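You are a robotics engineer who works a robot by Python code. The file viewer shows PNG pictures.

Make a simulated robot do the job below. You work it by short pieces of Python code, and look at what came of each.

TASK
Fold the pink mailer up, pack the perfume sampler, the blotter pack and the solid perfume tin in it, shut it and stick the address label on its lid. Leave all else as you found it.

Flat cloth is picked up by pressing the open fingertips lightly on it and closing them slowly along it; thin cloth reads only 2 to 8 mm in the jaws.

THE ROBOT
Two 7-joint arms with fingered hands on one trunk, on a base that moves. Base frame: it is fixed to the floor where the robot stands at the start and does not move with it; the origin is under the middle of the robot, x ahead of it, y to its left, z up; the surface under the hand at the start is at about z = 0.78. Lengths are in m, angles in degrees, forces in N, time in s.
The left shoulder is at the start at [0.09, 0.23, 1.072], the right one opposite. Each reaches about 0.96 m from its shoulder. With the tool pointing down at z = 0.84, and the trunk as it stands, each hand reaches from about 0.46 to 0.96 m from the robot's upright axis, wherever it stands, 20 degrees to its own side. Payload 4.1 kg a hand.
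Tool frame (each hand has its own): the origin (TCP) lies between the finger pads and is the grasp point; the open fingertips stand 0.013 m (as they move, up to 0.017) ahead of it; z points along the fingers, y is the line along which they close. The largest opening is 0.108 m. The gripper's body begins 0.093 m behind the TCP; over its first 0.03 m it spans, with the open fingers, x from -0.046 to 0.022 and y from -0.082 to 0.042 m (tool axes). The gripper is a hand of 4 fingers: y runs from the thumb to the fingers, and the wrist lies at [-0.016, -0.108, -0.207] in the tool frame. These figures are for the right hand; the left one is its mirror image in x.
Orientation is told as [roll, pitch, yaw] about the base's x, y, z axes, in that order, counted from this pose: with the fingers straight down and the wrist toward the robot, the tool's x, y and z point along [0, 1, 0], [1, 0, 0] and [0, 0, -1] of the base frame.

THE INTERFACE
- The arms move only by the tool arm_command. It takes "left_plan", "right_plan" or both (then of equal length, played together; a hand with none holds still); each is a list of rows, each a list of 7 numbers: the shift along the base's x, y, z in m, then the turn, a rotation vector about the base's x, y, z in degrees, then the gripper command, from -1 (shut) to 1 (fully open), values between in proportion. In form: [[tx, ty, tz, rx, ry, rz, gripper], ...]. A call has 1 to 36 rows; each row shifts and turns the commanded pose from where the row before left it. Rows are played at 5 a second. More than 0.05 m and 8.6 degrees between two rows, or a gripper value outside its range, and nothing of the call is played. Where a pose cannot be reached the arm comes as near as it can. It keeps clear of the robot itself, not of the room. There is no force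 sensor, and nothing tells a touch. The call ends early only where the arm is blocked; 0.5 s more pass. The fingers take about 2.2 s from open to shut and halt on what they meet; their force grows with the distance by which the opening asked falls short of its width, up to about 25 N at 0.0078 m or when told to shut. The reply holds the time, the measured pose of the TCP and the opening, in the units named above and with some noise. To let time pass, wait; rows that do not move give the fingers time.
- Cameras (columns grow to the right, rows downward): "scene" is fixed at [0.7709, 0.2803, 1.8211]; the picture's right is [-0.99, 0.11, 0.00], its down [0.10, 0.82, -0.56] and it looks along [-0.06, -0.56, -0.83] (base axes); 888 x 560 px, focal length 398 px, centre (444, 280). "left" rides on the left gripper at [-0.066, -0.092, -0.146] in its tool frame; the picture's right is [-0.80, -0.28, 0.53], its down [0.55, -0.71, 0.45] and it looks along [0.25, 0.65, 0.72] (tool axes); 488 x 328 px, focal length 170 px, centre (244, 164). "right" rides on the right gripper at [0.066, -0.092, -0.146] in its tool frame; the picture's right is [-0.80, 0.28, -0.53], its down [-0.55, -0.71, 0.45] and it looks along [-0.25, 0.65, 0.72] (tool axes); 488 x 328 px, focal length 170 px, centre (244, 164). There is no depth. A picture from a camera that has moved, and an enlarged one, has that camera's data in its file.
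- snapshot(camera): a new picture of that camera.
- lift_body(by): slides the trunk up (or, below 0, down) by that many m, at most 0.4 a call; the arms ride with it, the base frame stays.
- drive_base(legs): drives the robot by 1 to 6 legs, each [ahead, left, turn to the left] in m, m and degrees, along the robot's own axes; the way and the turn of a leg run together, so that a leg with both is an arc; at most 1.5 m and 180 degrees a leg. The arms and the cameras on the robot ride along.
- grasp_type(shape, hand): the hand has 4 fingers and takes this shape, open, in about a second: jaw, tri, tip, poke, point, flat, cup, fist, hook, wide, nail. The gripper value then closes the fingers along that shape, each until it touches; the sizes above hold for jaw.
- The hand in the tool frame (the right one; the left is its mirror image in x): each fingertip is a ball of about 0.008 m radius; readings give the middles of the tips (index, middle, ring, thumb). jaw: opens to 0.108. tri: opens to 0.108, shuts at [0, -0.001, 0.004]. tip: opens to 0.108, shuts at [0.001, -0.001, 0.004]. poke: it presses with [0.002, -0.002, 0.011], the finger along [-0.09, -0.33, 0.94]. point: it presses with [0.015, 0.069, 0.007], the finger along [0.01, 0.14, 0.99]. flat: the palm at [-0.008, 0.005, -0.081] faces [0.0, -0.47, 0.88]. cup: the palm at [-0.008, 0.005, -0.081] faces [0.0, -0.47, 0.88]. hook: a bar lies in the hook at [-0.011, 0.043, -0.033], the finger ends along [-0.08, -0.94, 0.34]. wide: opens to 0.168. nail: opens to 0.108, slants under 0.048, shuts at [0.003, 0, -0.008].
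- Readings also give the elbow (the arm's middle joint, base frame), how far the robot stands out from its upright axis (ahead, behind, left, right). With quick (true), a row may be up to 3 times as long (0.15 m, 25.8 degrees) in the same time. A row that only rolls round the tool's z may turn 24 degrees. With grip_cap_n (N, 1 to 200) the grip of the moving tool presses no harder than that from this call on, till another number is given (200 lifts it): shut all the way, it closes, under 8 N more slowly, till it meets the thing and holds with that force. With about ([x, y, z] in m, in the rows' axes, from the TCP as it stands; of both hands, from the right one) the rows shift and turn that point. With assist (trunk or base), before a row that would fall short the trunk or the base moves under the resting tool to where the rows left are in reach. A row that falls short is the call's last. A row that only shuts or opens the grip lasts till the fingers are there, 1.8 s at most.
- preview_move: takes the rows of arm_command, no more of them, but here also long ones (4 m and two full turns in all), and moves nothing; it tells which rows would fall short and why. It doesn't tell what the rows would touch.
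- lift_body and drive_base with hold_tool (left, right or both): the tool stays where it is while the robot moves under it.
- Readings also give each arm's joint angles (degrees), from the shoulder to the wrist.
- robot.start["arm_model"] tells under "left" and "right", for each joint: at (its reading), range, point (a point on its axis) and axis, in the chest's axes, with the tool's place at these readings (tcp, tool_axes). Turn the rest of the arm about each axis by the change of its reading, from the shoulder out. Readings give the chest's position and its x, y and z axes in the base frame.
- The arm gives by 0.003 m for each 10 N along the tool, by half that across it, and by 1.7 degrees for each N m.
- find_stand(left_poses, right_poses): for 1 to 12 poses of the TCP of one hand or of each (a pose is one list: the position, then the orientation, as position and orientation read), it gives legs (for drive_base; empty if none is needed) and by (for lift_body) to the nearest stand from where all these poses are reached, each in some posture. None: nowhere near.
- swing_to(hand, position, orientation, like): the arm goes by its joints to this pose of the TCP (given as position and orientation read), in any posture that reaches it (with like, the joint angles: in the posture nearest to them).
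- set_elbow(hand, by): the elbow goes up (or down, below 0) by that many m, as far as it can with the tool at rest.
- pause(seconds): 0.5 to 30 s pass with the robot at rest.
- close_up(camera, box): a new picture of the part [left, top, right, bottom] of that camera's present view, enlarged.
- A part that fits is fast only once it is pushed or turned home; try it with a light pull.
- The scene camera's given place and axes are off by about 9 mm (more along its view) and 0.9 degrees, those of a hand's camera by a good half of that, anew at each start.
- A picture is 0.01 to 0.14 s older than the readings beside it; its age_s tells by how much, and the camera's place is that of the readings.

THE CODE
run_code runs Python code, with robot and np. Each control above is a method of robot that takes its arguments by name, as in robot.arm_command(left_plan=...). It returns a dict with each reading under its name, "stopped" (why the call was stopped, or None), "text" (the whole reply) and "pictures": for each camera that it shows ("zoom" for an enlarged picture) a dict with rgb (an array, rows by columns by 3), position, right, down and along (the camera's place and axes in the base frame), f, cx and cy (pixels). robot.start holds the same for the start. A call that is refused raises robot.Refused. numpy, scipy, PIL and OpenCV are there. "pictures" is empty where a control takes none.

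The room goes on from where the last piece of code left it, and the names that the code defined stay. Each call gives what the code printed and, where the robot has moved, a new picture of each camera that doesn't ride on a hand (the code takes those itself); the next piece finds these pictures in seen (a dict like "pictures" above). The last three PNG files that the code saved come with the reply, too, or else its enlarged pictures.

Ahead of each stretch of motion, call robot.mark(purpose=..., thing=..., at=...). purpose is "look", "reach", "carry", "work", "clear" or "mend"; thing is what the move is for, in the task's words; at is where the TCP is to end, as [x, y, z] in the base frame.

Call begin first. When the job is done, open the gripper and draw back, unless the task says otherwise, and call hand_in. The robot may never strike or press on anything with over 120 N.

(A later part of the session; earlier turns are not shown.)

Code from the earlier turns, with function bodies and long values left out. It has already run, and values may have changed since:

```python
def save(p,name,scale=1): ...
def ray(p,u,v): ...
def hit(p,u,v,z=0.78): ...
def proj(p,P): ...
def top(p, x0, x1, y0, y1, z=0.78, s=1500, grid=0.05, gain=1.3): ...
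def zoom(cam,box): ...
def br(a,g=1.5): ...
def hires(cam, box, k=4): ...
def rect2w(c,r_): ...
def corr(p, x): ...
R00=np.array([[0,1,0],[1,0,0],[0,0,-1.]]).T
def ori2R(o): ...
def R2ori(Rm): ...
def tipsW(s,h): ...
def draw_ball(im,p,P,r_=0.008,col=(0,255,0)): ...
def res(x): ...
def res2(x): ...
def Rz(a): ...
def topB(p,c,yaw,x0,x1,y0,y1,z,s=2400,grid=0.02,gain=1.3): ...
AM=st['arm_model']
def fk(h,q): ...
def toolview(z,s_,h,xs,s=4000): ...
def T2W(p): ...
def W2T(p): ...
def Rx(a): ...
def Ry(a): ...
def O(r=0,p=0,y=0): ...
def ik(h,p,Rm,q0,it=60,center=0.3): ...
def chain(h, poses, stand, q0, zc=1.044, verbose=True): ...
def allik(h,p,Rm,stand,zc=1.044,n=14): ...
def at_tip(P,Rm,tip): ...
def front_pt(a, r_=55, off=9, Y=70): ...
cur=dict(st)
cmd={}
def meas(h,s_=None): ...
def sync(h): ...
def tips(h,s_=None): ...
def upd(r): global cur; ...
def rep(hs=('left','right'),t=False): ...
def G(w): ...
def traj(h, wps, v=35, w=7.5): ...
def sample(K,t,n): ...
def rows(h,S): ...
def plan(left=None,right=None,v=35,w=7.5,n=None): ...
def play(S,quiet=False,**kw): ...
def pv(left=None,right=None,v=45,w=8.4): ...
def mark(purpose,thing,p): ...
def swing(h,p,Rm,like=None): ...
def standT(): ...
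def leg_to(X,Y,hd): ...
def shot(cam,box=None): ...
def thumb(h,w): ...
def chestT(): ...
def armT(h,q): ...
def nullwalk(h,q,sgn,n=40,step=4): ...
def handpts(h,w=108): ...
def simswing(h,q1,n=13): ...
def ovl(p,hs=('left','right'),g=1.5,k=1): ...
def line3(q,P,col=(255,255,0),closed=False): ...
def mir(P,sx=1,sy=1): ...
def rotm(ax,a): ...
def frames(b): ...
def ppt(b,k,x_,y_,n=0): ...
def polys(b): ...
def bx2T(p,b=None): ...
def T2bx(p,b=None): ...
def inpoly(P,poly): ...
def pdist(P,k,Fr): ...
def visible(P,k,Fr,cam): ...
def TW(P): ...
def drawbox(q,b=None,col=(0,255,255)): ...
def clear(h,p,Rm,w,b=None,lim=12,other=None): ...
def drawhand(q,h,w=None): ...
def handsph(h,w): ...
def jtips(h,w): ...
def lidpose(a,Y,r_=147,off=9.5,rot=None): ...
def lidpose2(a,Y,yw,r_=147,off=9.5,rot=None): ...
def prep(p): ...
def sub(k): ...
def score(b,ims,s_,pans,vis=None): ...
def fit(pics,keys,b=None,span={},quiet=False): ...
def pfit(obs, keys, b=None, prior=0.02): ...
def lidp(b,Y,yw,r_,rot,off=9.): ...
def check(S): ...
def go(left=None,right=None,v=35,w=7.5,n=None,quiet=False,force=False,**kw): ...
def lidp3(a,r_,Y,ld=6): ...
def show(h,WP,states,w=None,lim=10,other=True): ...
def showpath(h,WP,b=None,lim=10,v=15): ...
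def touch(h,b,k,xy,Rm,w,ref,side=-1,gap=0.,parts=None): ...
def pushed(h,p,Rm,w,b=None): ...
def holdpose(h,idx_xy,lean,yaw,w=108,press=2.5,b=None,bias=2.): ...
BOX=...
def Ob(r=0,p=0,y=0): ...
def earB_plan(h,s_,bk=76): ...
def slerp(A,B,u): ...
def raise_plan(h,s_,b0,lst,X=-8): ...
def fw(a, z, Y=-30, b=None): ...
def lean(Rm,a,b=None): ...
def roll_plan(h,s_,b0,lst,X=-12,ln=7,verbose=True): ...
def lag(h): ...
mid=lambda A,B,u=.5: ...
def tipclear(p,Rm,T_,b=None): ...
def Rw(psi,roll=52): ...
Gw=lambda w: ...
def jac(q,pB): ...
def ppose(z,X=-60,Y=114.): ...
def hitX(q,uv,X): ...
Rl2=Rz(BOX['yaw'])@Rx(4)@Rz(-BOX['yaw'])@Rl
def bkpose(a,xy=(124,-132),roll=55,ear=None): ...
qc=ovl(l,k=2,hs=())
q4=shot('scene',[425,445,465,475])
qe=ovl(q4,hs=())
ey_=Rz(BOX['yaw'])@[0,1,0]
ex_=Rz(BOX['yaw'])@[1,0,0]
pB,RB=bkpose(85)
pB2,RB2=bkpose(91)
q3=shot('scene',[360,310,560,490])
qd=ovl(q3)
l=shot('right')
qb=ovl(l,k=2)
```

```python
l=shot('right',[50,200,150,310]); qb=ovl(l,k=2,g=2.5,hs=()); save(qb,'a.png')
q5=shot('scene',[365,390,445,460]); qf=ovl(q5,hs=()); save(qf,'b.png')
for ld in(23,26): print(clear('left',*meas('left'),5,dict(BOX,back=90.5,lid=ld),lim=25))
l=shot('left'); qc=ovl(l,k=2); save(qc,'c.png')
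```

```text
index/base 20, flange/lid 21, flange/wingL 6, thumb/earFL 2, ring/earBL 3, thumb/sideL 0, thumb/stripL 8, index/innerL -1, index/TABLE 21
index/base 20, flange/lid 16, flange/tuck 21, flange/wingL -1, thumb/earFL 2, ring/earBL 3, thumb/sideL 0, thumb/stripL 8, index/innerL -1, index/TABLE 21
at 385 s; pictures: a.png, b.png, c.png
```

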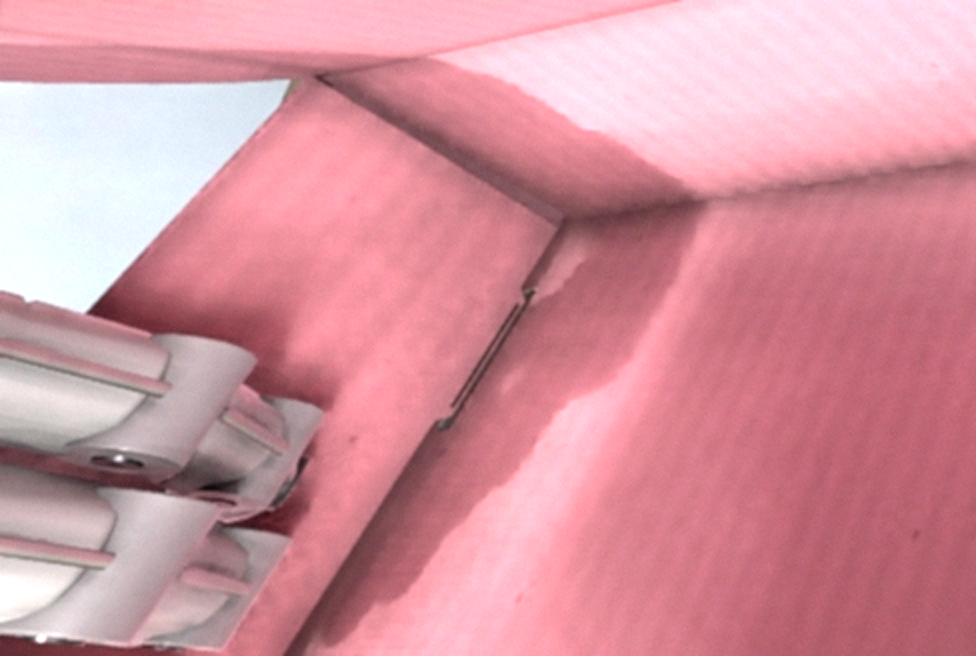

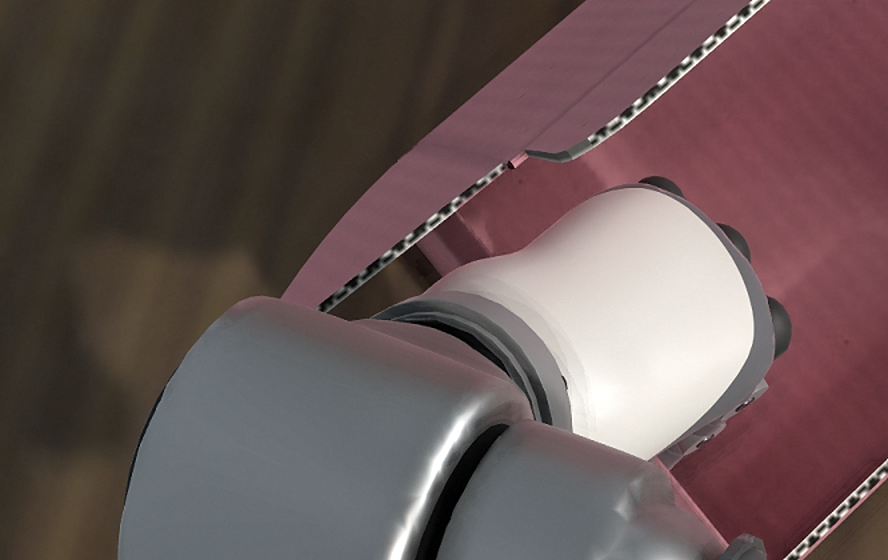

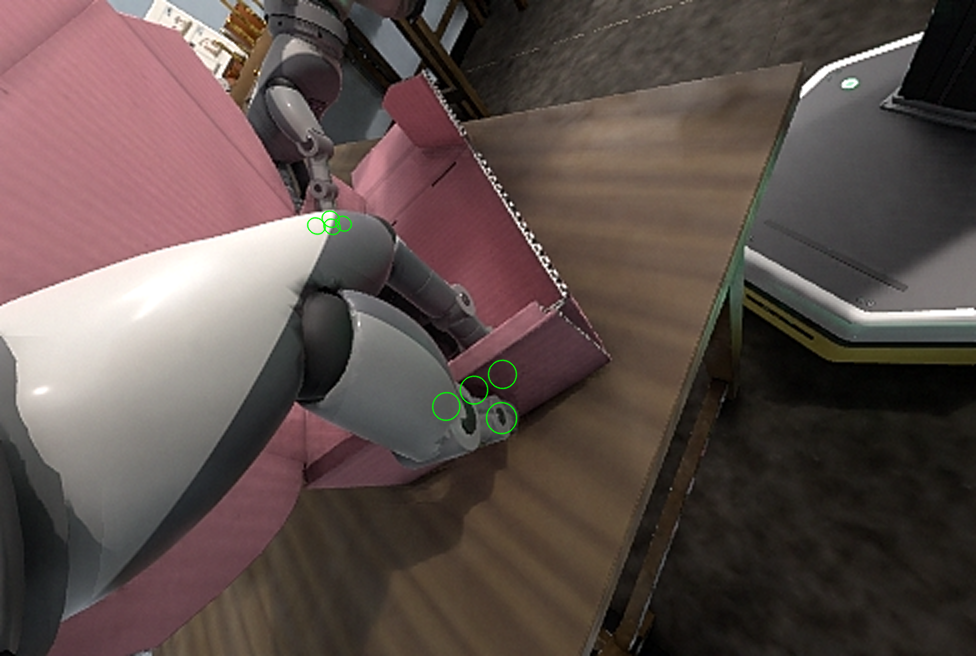

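```python
BOX.update(back=90.5,lid=23)
pl4=cmd['left'][0]-2.5*ey_
go(left=[(pl4,Rl2,-1)],n=2,grip_cap_n=11)
wv=20; RP_=Ob(10,-48,0); ti=jtips('right',wv)
pr,Rr=cmd['right']
WPr=[(pr-Rr[:,2]*70+2*ex_,Rr,G(26)),(bx2T([30,-200,108]),slerp(Ob(25,0,-5),RB,0.8),G(26)),(bx2T([-45,-90,112]),Ob(25,0,-5),G(26)),(bx2T([-74,20,108]),slerp(RP_,Ob(14,0,0),0.62),G(wv)),(ppose(108,-72,102),RP_,G(wv)),(ppose(89,-69,113),RP_,G(wv))]
showpath('right',WPr,lim=8)
S=plan(right=WPr,v=36); print(check(S))
mark('reach','fold of the left side wall of the pink mailer',WPr[-1][0])
go(right=[(pr+1*ex_+[0,0,2],Rr,G(22))],n=1,quiet=True,grip_cap_n=200)
go(right=[(pr+1*ex_+[0,0,2],Rr,G(24))]+WPr,v=36)
print(np.round(T2bx(tips('left')),1),np.round(T2bx(tips('right')),1))
q3=shot('scene',[360,310,560,490]); qd=ovl(q3); save(drawbox(ovl(q3)),'a.png')
l=shot('right',[205,145,285,225]); qb=ovl(l,k=2,g=2.2,hs=()); save(qb,'b.png')
l=shot('left',[130,90,350,290]); qc=ovl(l,k=2,hs=()); save(qc,'c.png')
```

```text
left t=386.4 pos [ 35.3 192.4  32.2] err [0.  1.1 0.5] [ 0.2  0.3 -0.1] w 0.0065 q [61, 44, -47, 109, 89, -79, -31]
0 [-49. -69.  51.] index/earBR 1
1 [-58. -77.  59.] index/earBR 4
2 [-67. -84.  68.] middle/earBR 7
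9 [-111.  -56.  109.] index/wingR 7
10 [-110.  -41.  110.] index/wingR 5
11 [-110.  -26.  110.] index/wingR 5
12 [-109.  -12.  110.] index/wingR 7
24 [-61. 154. 107.] index/OTHER index 25
25 [-54. 167. 104.] index/OTHER index 15
26 [-48. 179. 102.] index/OTHER index 9
27 [-41. 192. 100.] index/OTHER palm 9
28 [-35. 205.  98.] middle/OTHER palm 9
29 [-28. 214.  90.] thumb/front 3, middle/OTHER palm 10
30 [-22. 218.  77.] thumb/front 0, middle/OTHER palm 13
True
right t=392.1 pos [-22.7 219.2  77.8] err [-0.3  1.   0.4] [ 0.   0.  -0.4] w 0.0193 q [114, 8, -126, 131, 32, -116, 170]
[[-31.  106.6  27.3]
 [-12.3 106.9  29.7]
 [  5.1 106.1  34.6]
 [-21.7 128.   32.4]] [[-68.6 112.6  87.3]
 [-68.3  94.1  87.5]
 [-67.8  77.3  88.5]
 [-94.1 102.8  61.5]]
at 392 s; pictures: scene, a.png, b.png, c.png
```

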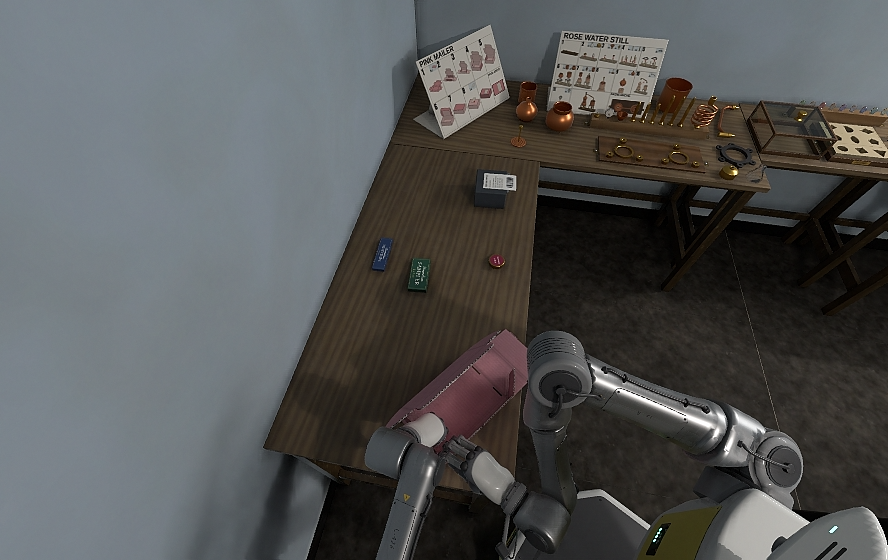

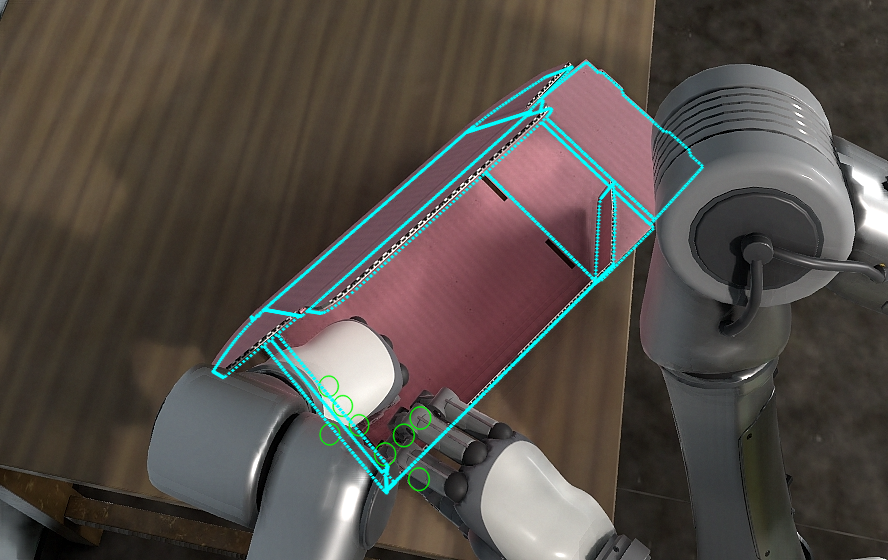

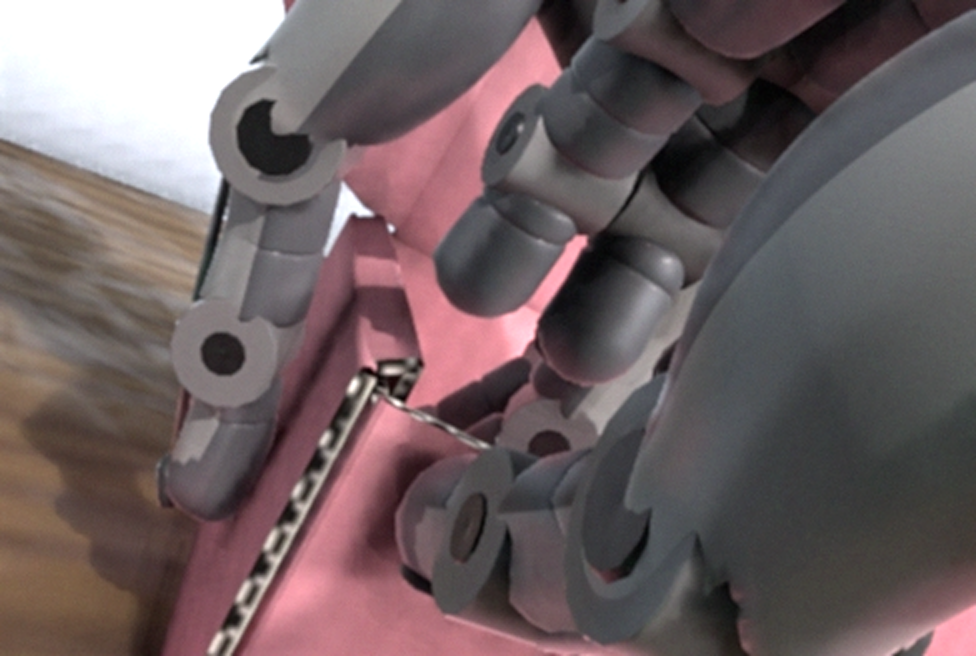

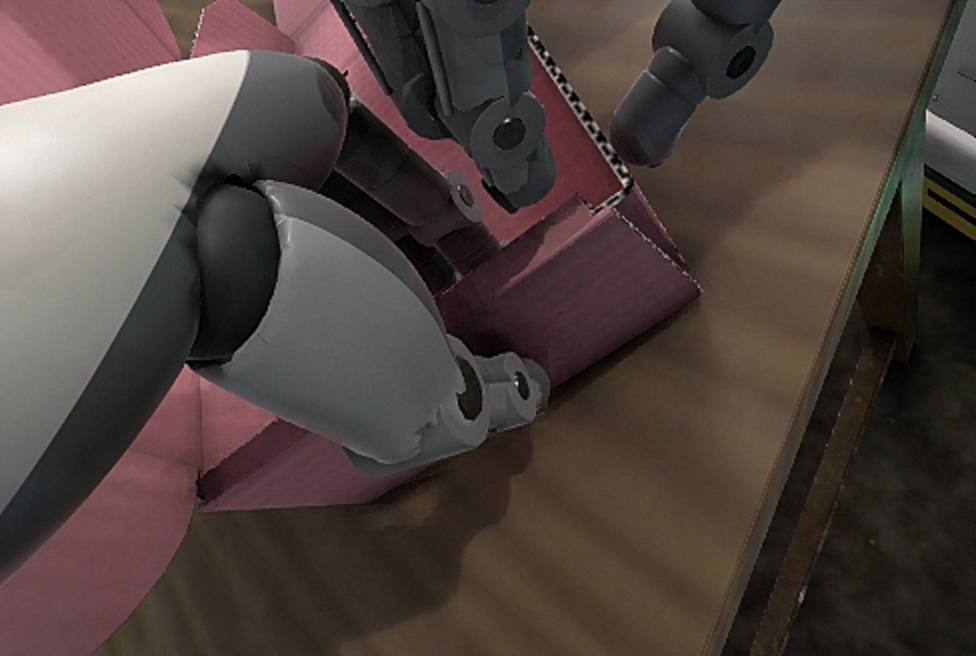

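```python
ap=hitX(qb,(416,362),-73.6); print(np.round(ap,1),np.round(hitX(qb,(366,375),-78),1))
Yp=float(ap[1])+0.3
mark('work','fold of the left side wall of the pink mailer',ppose(68,-59.5,Yp))
go(right=[(ppose(85,-59.5,Yp),RP_,G(wv),3)])
print(np.round(T2bx(tips('right')),1))
l=shot('left',[255,130,315,190]); qc=ovl(l,k=2,hs=()); save(qc,'a.png')
go(right=[(ppose(74,-59.5,Yp),RP_,G(wv),4)],grip_cap_n=200,quiet=True)
go(left=[(pl4-0.5*ey_,Rl2,G(10))],right=[(ppose(66,-59.5,Yp),RP_,G(wv))],n=3)
print(np.round(T2bx(tips('left')),1),np.round(T2bx(tips('right')),1))
l=shot('right',[225,160,265,200]); qb=ovl(l,k=2,g=2.2,hs=()); save(qb,'b.png')
l=shot('left',[255,130,315,190]); qc=ovl(l,k=2,hs=()); save(qc,'c.png')
```

```text
[-73.6 114.7  73.6] [-78.  120.4  70. ]
right t=393.4 pos [-14.9 215.2  74.3] err [-1.3  1.   0.9] [ 0.1 -0.  -0.1] w 0.0189 q [112, 9, -126, 129, 29, -116, 168]
[[-59.9 114.1  83.8]
 [-59.5  95.6  83.9]
 [-59.   78.7  85. ]
 [-85.4 104.1  58. ]]
left t=395.6 pos [ 33.3 191.6  33.7] err [-1.7  0.6  2. ] [ 0.   0.2 -0.3] w 0.0093 q [61, 44, -47, 109, 90, -79, -31]
right t=395.6 pos [-15.3 215.2  61.3] err [-1.7  1.1  6.9] [-0.2 -1.1 -0.1] w 0.0223 q [110, 8, -127, 127, 28, -117, 169]
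[[-30.6 105.6  27.4]
 [-12.  106.3  30. ]
 [  5.7 104.8  35. ]
 [-21.5 130.3  32.4]] [[-56.5 115.5  78.8]
 [-61.3  95.9  69.4]
 [-63.   78.1  67.3]
 [-81.5 105.9  50.4]]
at 396 s; pictures: scene, a.png, b.png, c.png
```

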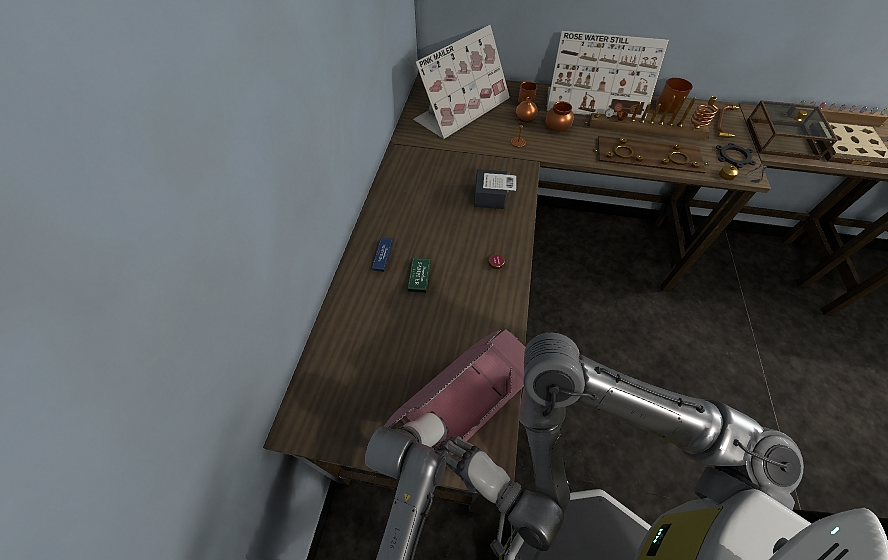

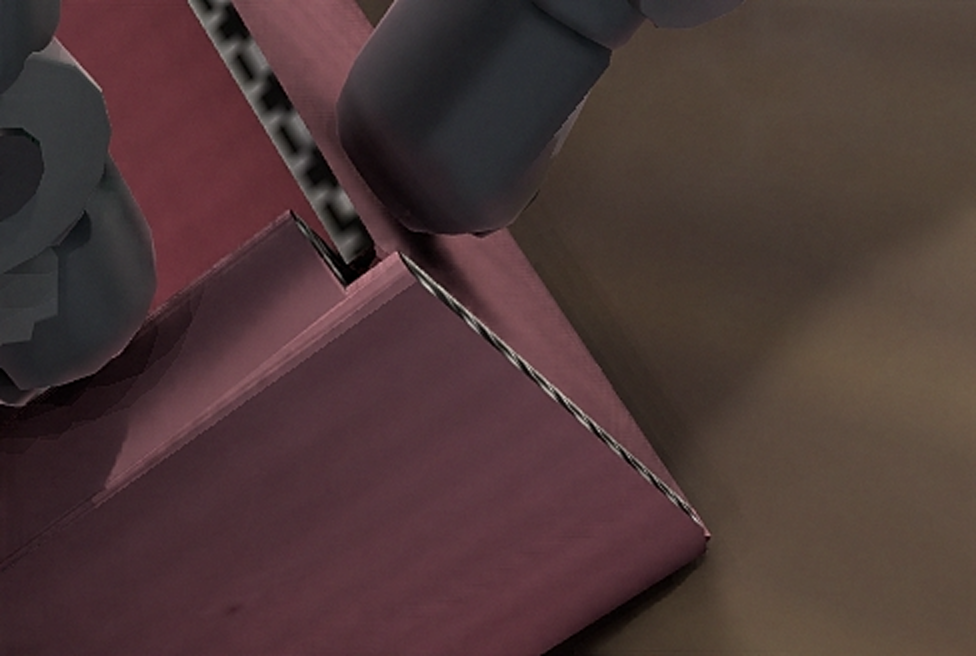

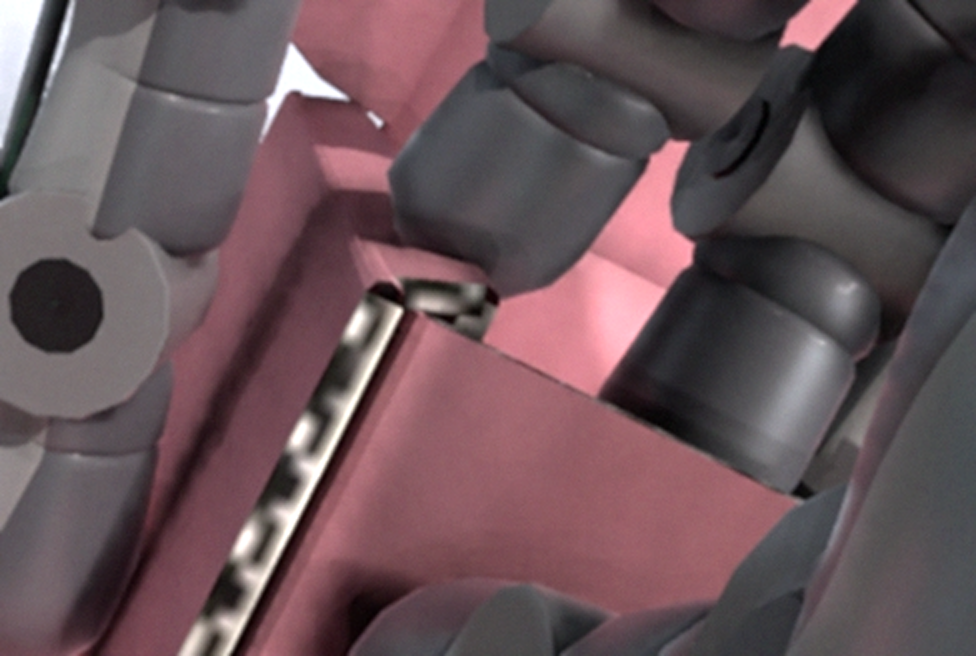

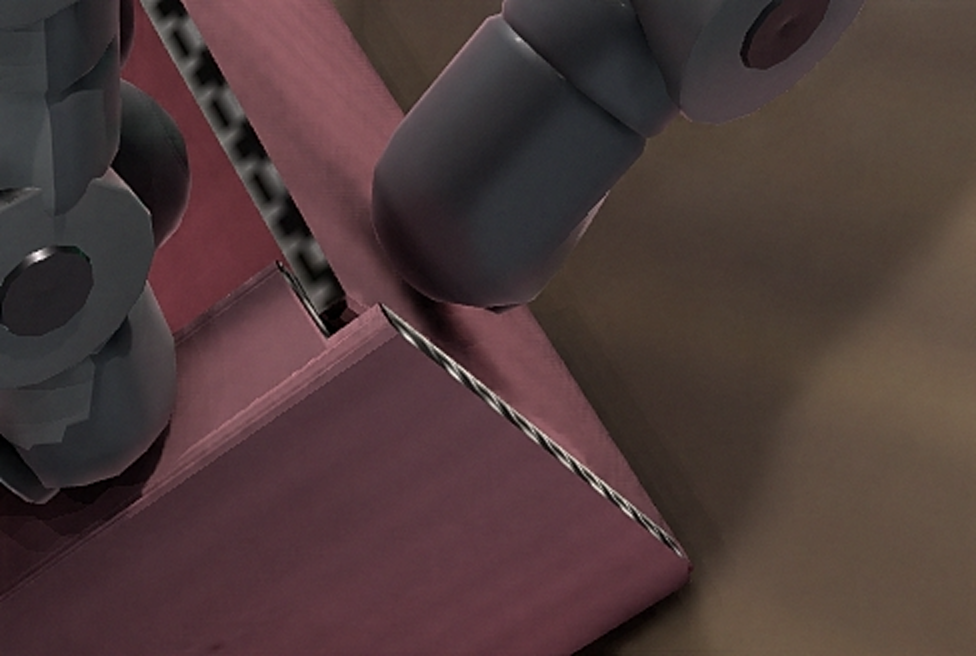

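```python
go(right=[(ppose(61,-62,Yp),RP_,G(wv+3),2.5)])
upd(robot.pause(seconds=6))
print(np.round(T2bx(tips('left')),1),np.round(T2bx(tips('right')),1))
l=shot('right',[225,155,265,195]); qb=ovl(l,k=2,g=2.2,hs=()); save(qb,'a.png')
l=shot('left',[255,130,315,190]); qc=ovl(l,k=2,hs=()); save(qc,'b.png')
q3=shot('scene',[360,310,560,490]); qd=ovl(q3); save(drawbox(ovl(q3)),'c.png')
```

```text
right t=396.7 pos [-16.9 217.6  55.5] err [-1.3  2.   6.1] [-0.3 -1.6 -0.2] w 0.0248 q [110, 7, -128, 127, 28, -117, 170]
[[-29.7 108.1  27.1]
 [-12.4 105.3  28.6]
 [  5.8 105.9  33.6]
 [-21.7 132.1  32.9]] [[-59.7 126.5  73.3]
 [-56.6  97.4  69.1]
 [-56.8  78.7  69.9]
 [-83.7 105.8  40.7]]
at 403 s; pictures: scene, a.png, b.png, c.png
```

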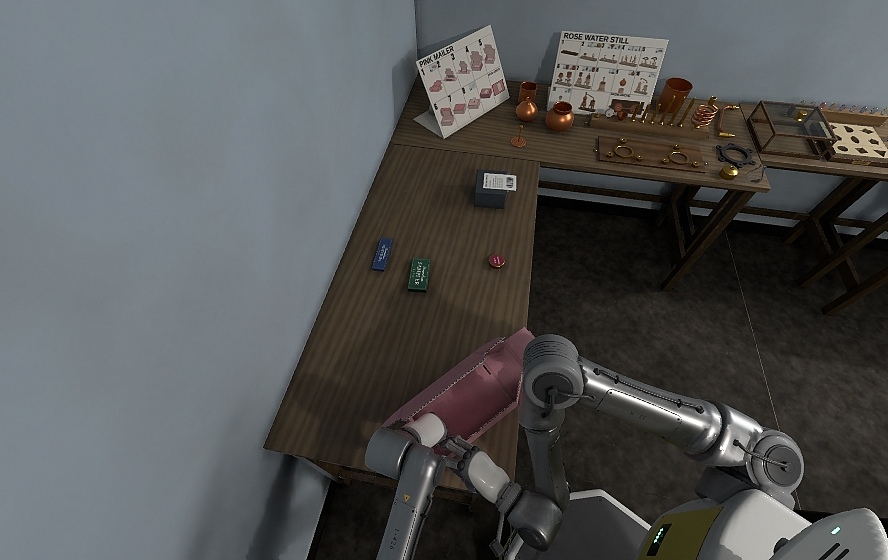

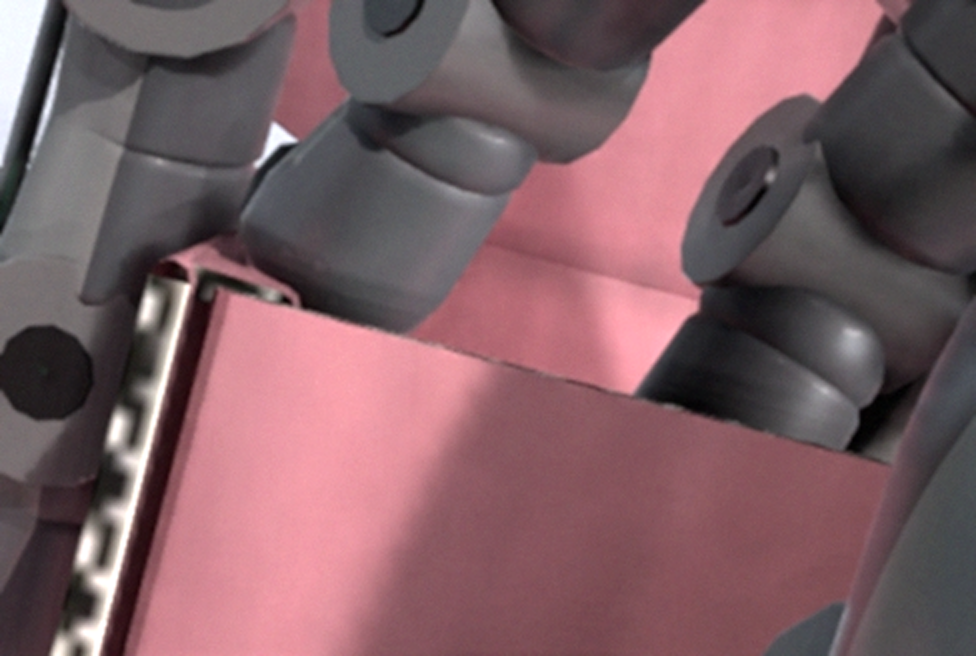

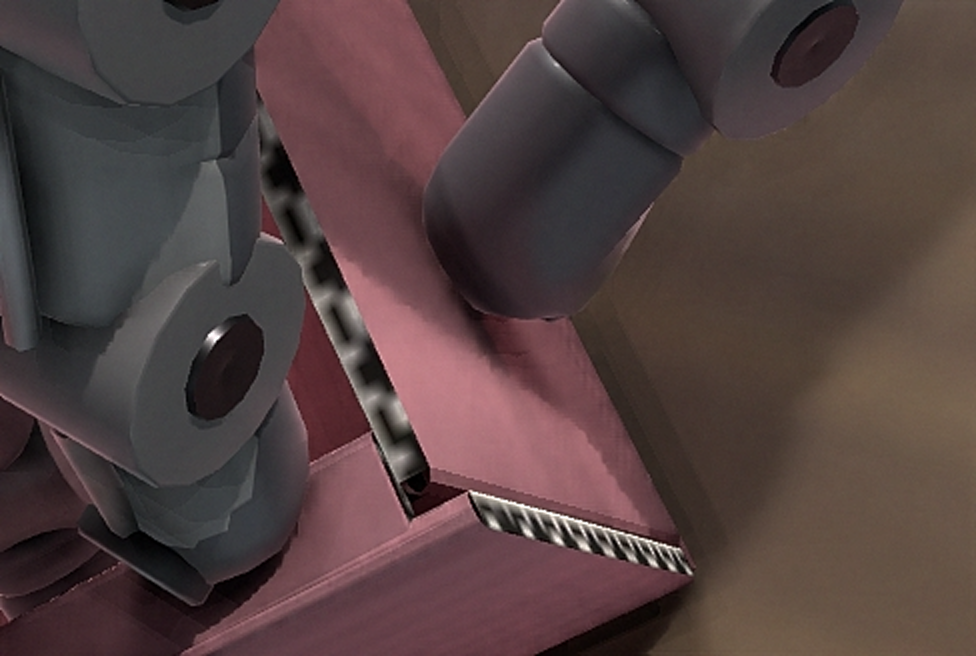

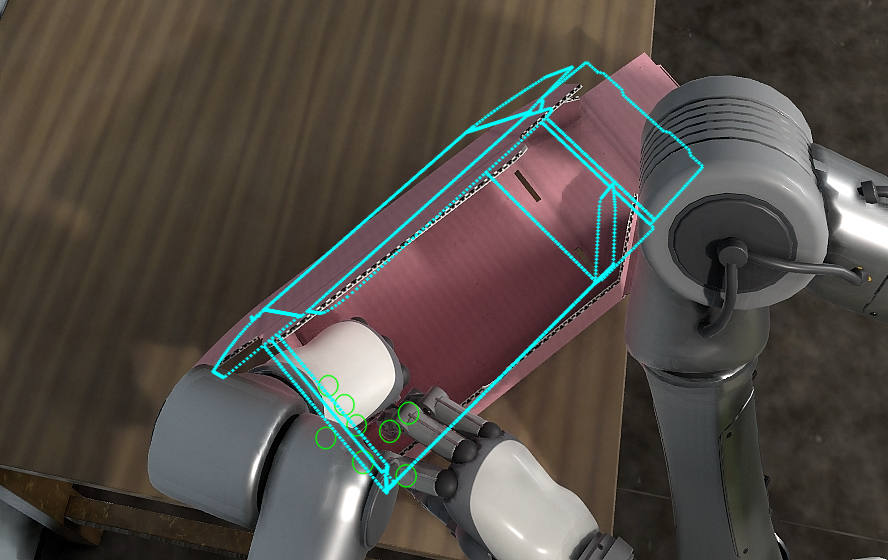

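```python
mark('clear','fold of the left side wall of the pink mailer',ppose(90,-64,Yp))
go(right=[(ppose(76,-63,Yp),RP_,G(wv+3),3),(ppose(90,-66,Yp),RP_,G(wv+6),5)])
print(np.round(T2bx(tips('left')),1),np.round(T2bx(tips('right')),1))
l=shot('right',[205,145,285,225]); qb=ovl(l,k=2,g=2.2,hs=()); save(qb,'a.png')
l=shot('left',[130,90,350,290]); qc=ovl(l,k=2,hs=()); save(qc,'b.png')
q3=shot('scene',[360,310,560,490]); qd=ovl(q3); save(drawbox(ovl(q3)),'c.png')
```

```text
right t=404.8 pos [-18.  217.3  78. ] err [ 0.8 -0.7 -0.4] [-0.1 -0.2 -0.3] w 0.0249 q [113, 9, -126, 130, 31, -116, 168]
[[-28.4 107.2  27. ]
 [-11.5 104.8  29.2]
 [  7.3 105.6  34.3]
 [-20.5 131.5  32.6]] [[-66.6 111.8  88.7]
 [-60.6  96.6  89.4]
 [-60.9  79.   90.9]
 [-90.8 104.9  59.2]]
at 405 s; pictures: scene, a.png, b.png, c.png
```

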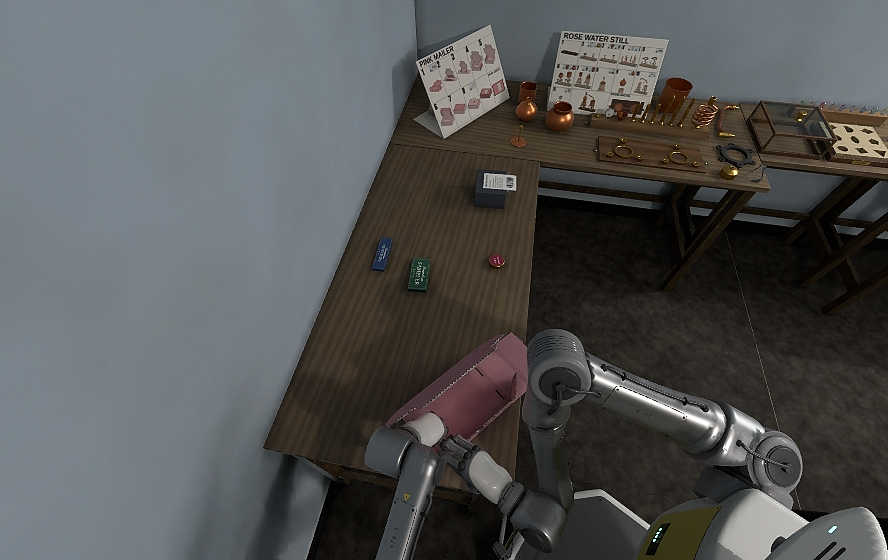

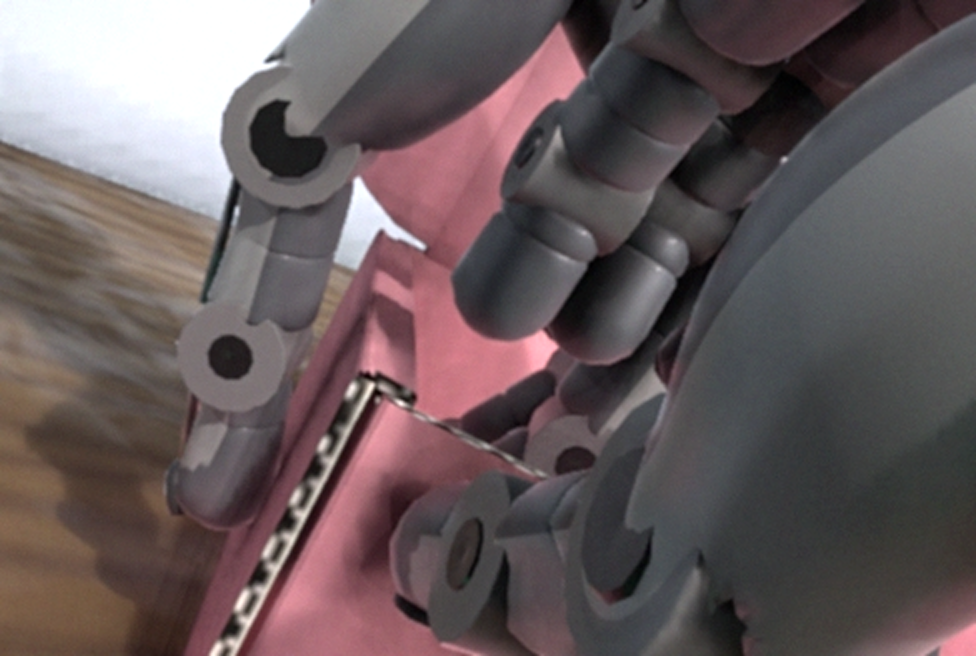

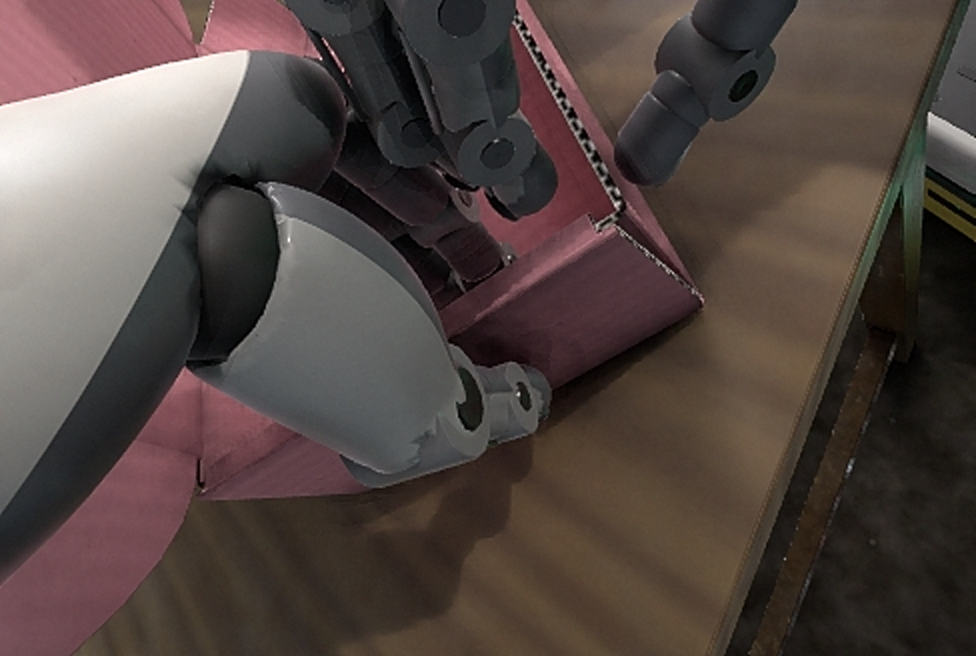

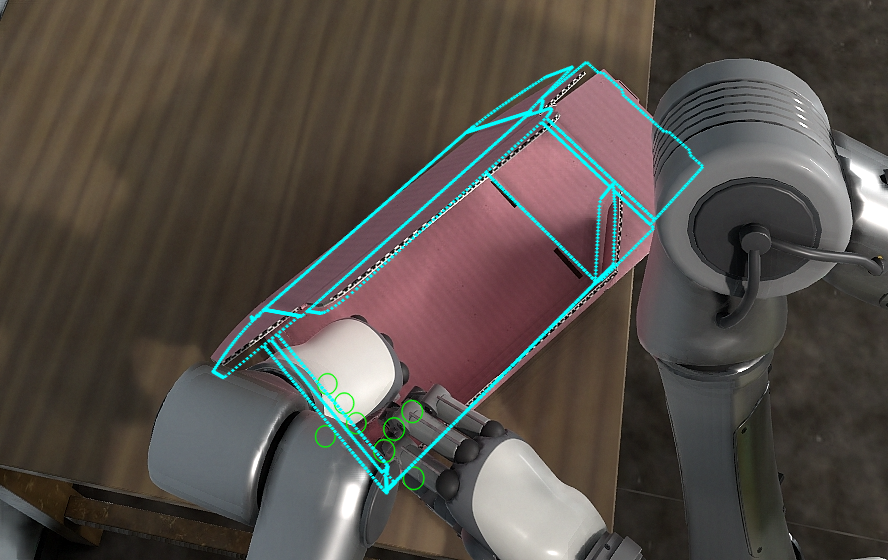

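```python
BOX.update(stripL=92,innerL=88,front=87,back=88,lid=24,yaw=-38,x=-20,y=87)
ey_=Rz(BOX['yaw'])@[0,1,0]; ex_=Rz(BOX['yaw'])@[1,0,0]
RE=Rz(BOX['yaw'])@Rx(55)@R00
WPr=[(ppose(106,-74,104),RP_,G(26)),(bx2T([-76,20,108]),slerp(RP_,Ob(14,0,0),0.62),G(30)),(bx2T([-55,-90,112]),Ob(25,0,0),G(50)),(bx2T([-20,-205,108]),slerp(Ob(25,0,0),RE,0.8),G(90)),(bx2T([10,-225,80]),RE,1.)]
showpath('right',WPr,lim=8)
pv(right=WPr)
q_=chain('right',[(str(i),w_[0],w_[1]) for i,w_ in enumerate(WPr)],standT(),cur['right_joint angles'])
```

```text
0 [-28. 216.  90.] middle/OTHER palm 9
1 [-36. 207.  96.] middle/OTHER palm 8
2 [-43. 194.  99.] index/OTHER palm 8
3 [-50. 181. 101.] index/OTHER index 8
4 [-57. 168. 104.] index/OTHER index 15
5 [-64. 155. 107.] index/OTHER index 26
11 rows: every row is in reach
right fingertips at the last pose, as now bent (base frame): [[0.544, -0.154, 0.866], [0.539, -0.162, 0.852], [0.528, -0.169, 0.841], [0.519, -0.124, 0.86]]
0          [ 22  -5 -57 116 -57 -83  57] err 0.000 0.0 margin 18 elbow [-414  143  -84] wrist [-240  305  148]
1          [  31  -11  -36  129  -30 -112   40] err 0.000 0.0 margin 2 elbow [-352  159  -49] wrist [-236  202  262]
2          [ 48  55 -43 142  42 -92 103] err 0.025 3.5 margin 2 elbow [-469 -201  150] wrist [-251   23  289]
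3          [ 13  73 -17 139  51 -46  93] err 0.000 0.0 margin 4 elbow [-675 -204  157] wrist [-350 -127  232]
4          [  8  68 -14 131  57 -39  83] err 0.000 0.0 margin 12 elbow [-682 -189  121] wrist [-346 -171  185]
at 405 s; pictures: scene
```

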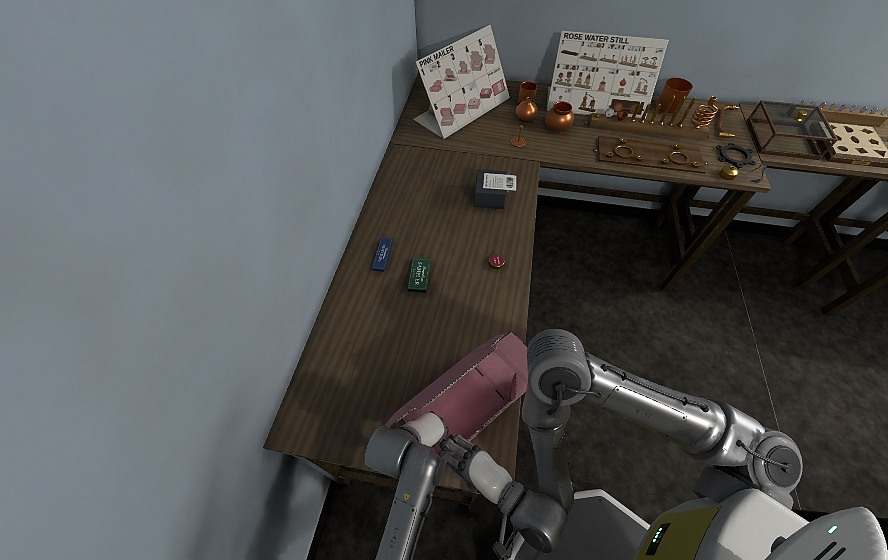

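```python
mark('reach','right ears of the pink mailer',WPr[-1][0])
go(right=WPr,v=36)
l=shot('right'); qb=ovl(l,k=2); save(qb,'a.png')
q3=shot('scene',[360,310,560,490]); qd=ovl(q3); save(qd,'b.png')
l=shot('left'); qc=ovl(l,k=2); save(qc,'c.png')
```

```text
right t=409.5 pos [-148.9  -94.4   80. ] err [ 1.7  2.1 -0. ] [-0.   0.   0.1] w 0.1058 q [39, 93, -67, 121, -25, -4, 174]
at 410 s; pictures: scene, a.png, b.png, c.png
```

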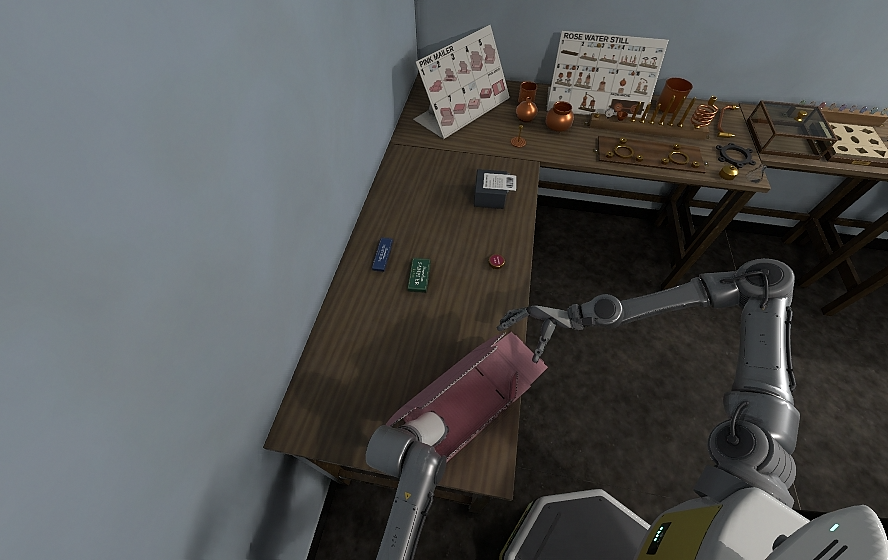

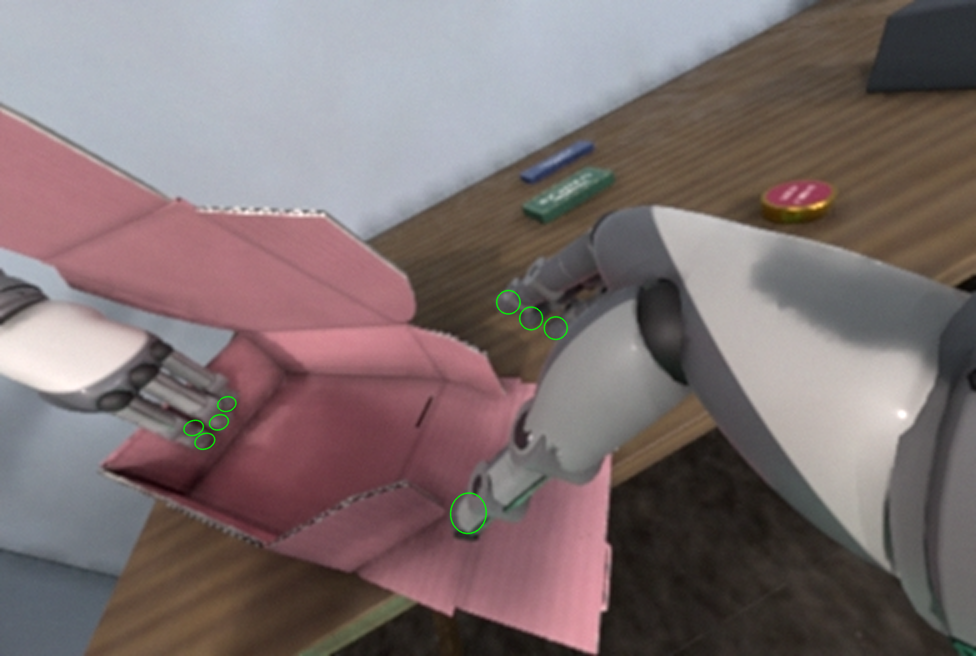

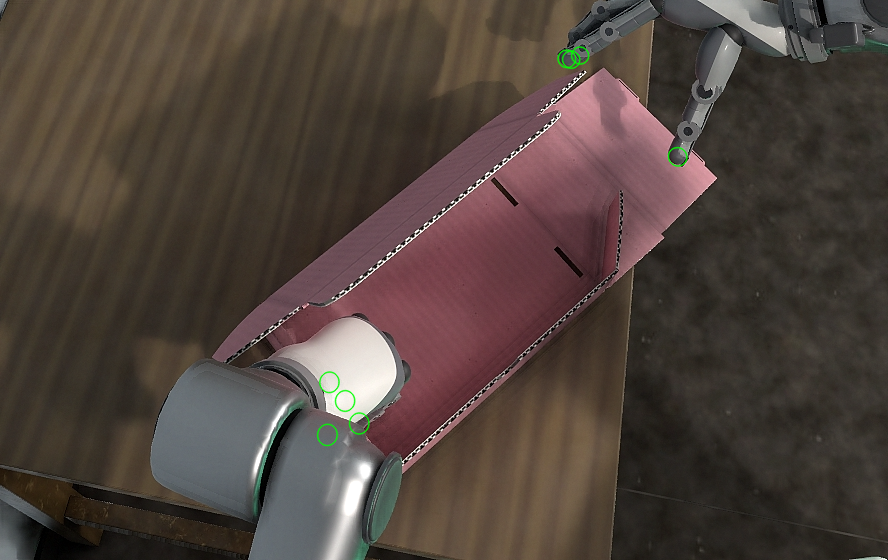

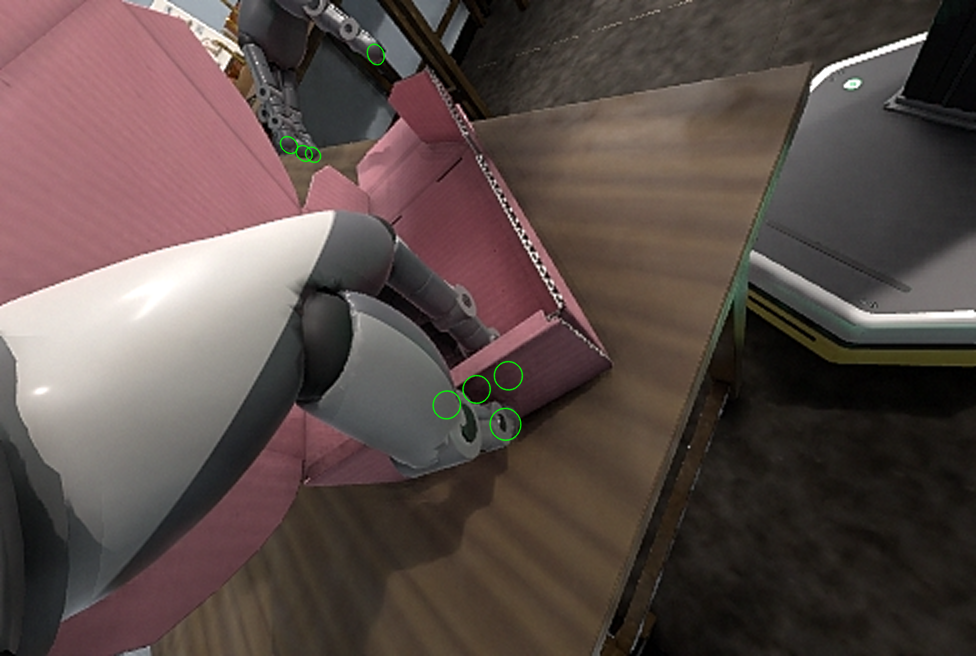

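```python
print(np.round(W2T(cur['right_elbow'])))
l=shot('right',[85,170,165,260]); qg=ovl(l,k=2,g=2.5,hs=()); save(qg,'a.png')
OBS=[(qd,'innerR',(70.4,-267.3),(603,69)),(qd,'innerR',(-70.4,-267.3),(717,178)),(qd,'earFR',(-129.2,-189.5),(622,192)),(qd,'wingR',(268.2,-171.2),(585,72)),(qd,'sideR',(-78,-192),(664,237)),(qd,'front',(-147,-118),(618,270)),
(qc,'sideL',(-78,124),(611,365)),(qc,'sideL',(-78,192),(556,316)),(qc,'front',(-147,118),(562,308)),(qc,'sideL',(78,192),(305,484)),
(qb,'front',(-147,118),(104,468)),(qb,'front',(-147,-118),(264,546)),(qb,'earFR',(-129.2,-189.5),(404,484)),(qb,'innerR',(-70.4,-267.3),(598,652)),(qb,'back',(147.5,-118),(413,325)),(qb,'earBR',(129.2,-189.5),(487,355)),(qb,'wingR',(268.2,-171.2),(326,213)),(qb,'base',(76,-120.5),(441,380)),(qb,'sideR',(-78,-192),(453,614))]
bb=pfit(OBS,['x','y','yaw','z','rx','ry','front','back','lid','earBR','earFR','sideR','innerR'],dict(BOX))
r=upd(robot.set_elbow(hand='right',by=-0.17)); rep(['right']); print(np.round(W2T(cur['right_elbow'])))
```

```text
[-658. -231.  292.]
{'x': -21.8, 'y': 85.7, 'yaw': -39.4, 'z': 0.8, 'rx': -0.1, 'ry': 0.2, 'front': 85.4, 'back': 89.6, 'lid': 23.8, 'earBR': 14.4, 'earFR': 39.6, 'sideR': -0.3, 'innerR': 1.8} res mm [1.5 1.4 0.8 0.5 2.4 0.9 0.5 2.3 1.7 1.5 2.9 2.5 2.5 1.  4.  0.3 0.2 8.
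 1.4]
right t=411.5 pos [-148.9  -94.7   79.8] err [ 1.7  1.7 -0.2] [ 0.  -0.1 -0.3] w 0.1058 q [7, 68, -14, 133, 54, -39, 86]
[-682. -196.  122.]
at 411 s; pictures: scene, a.png
```

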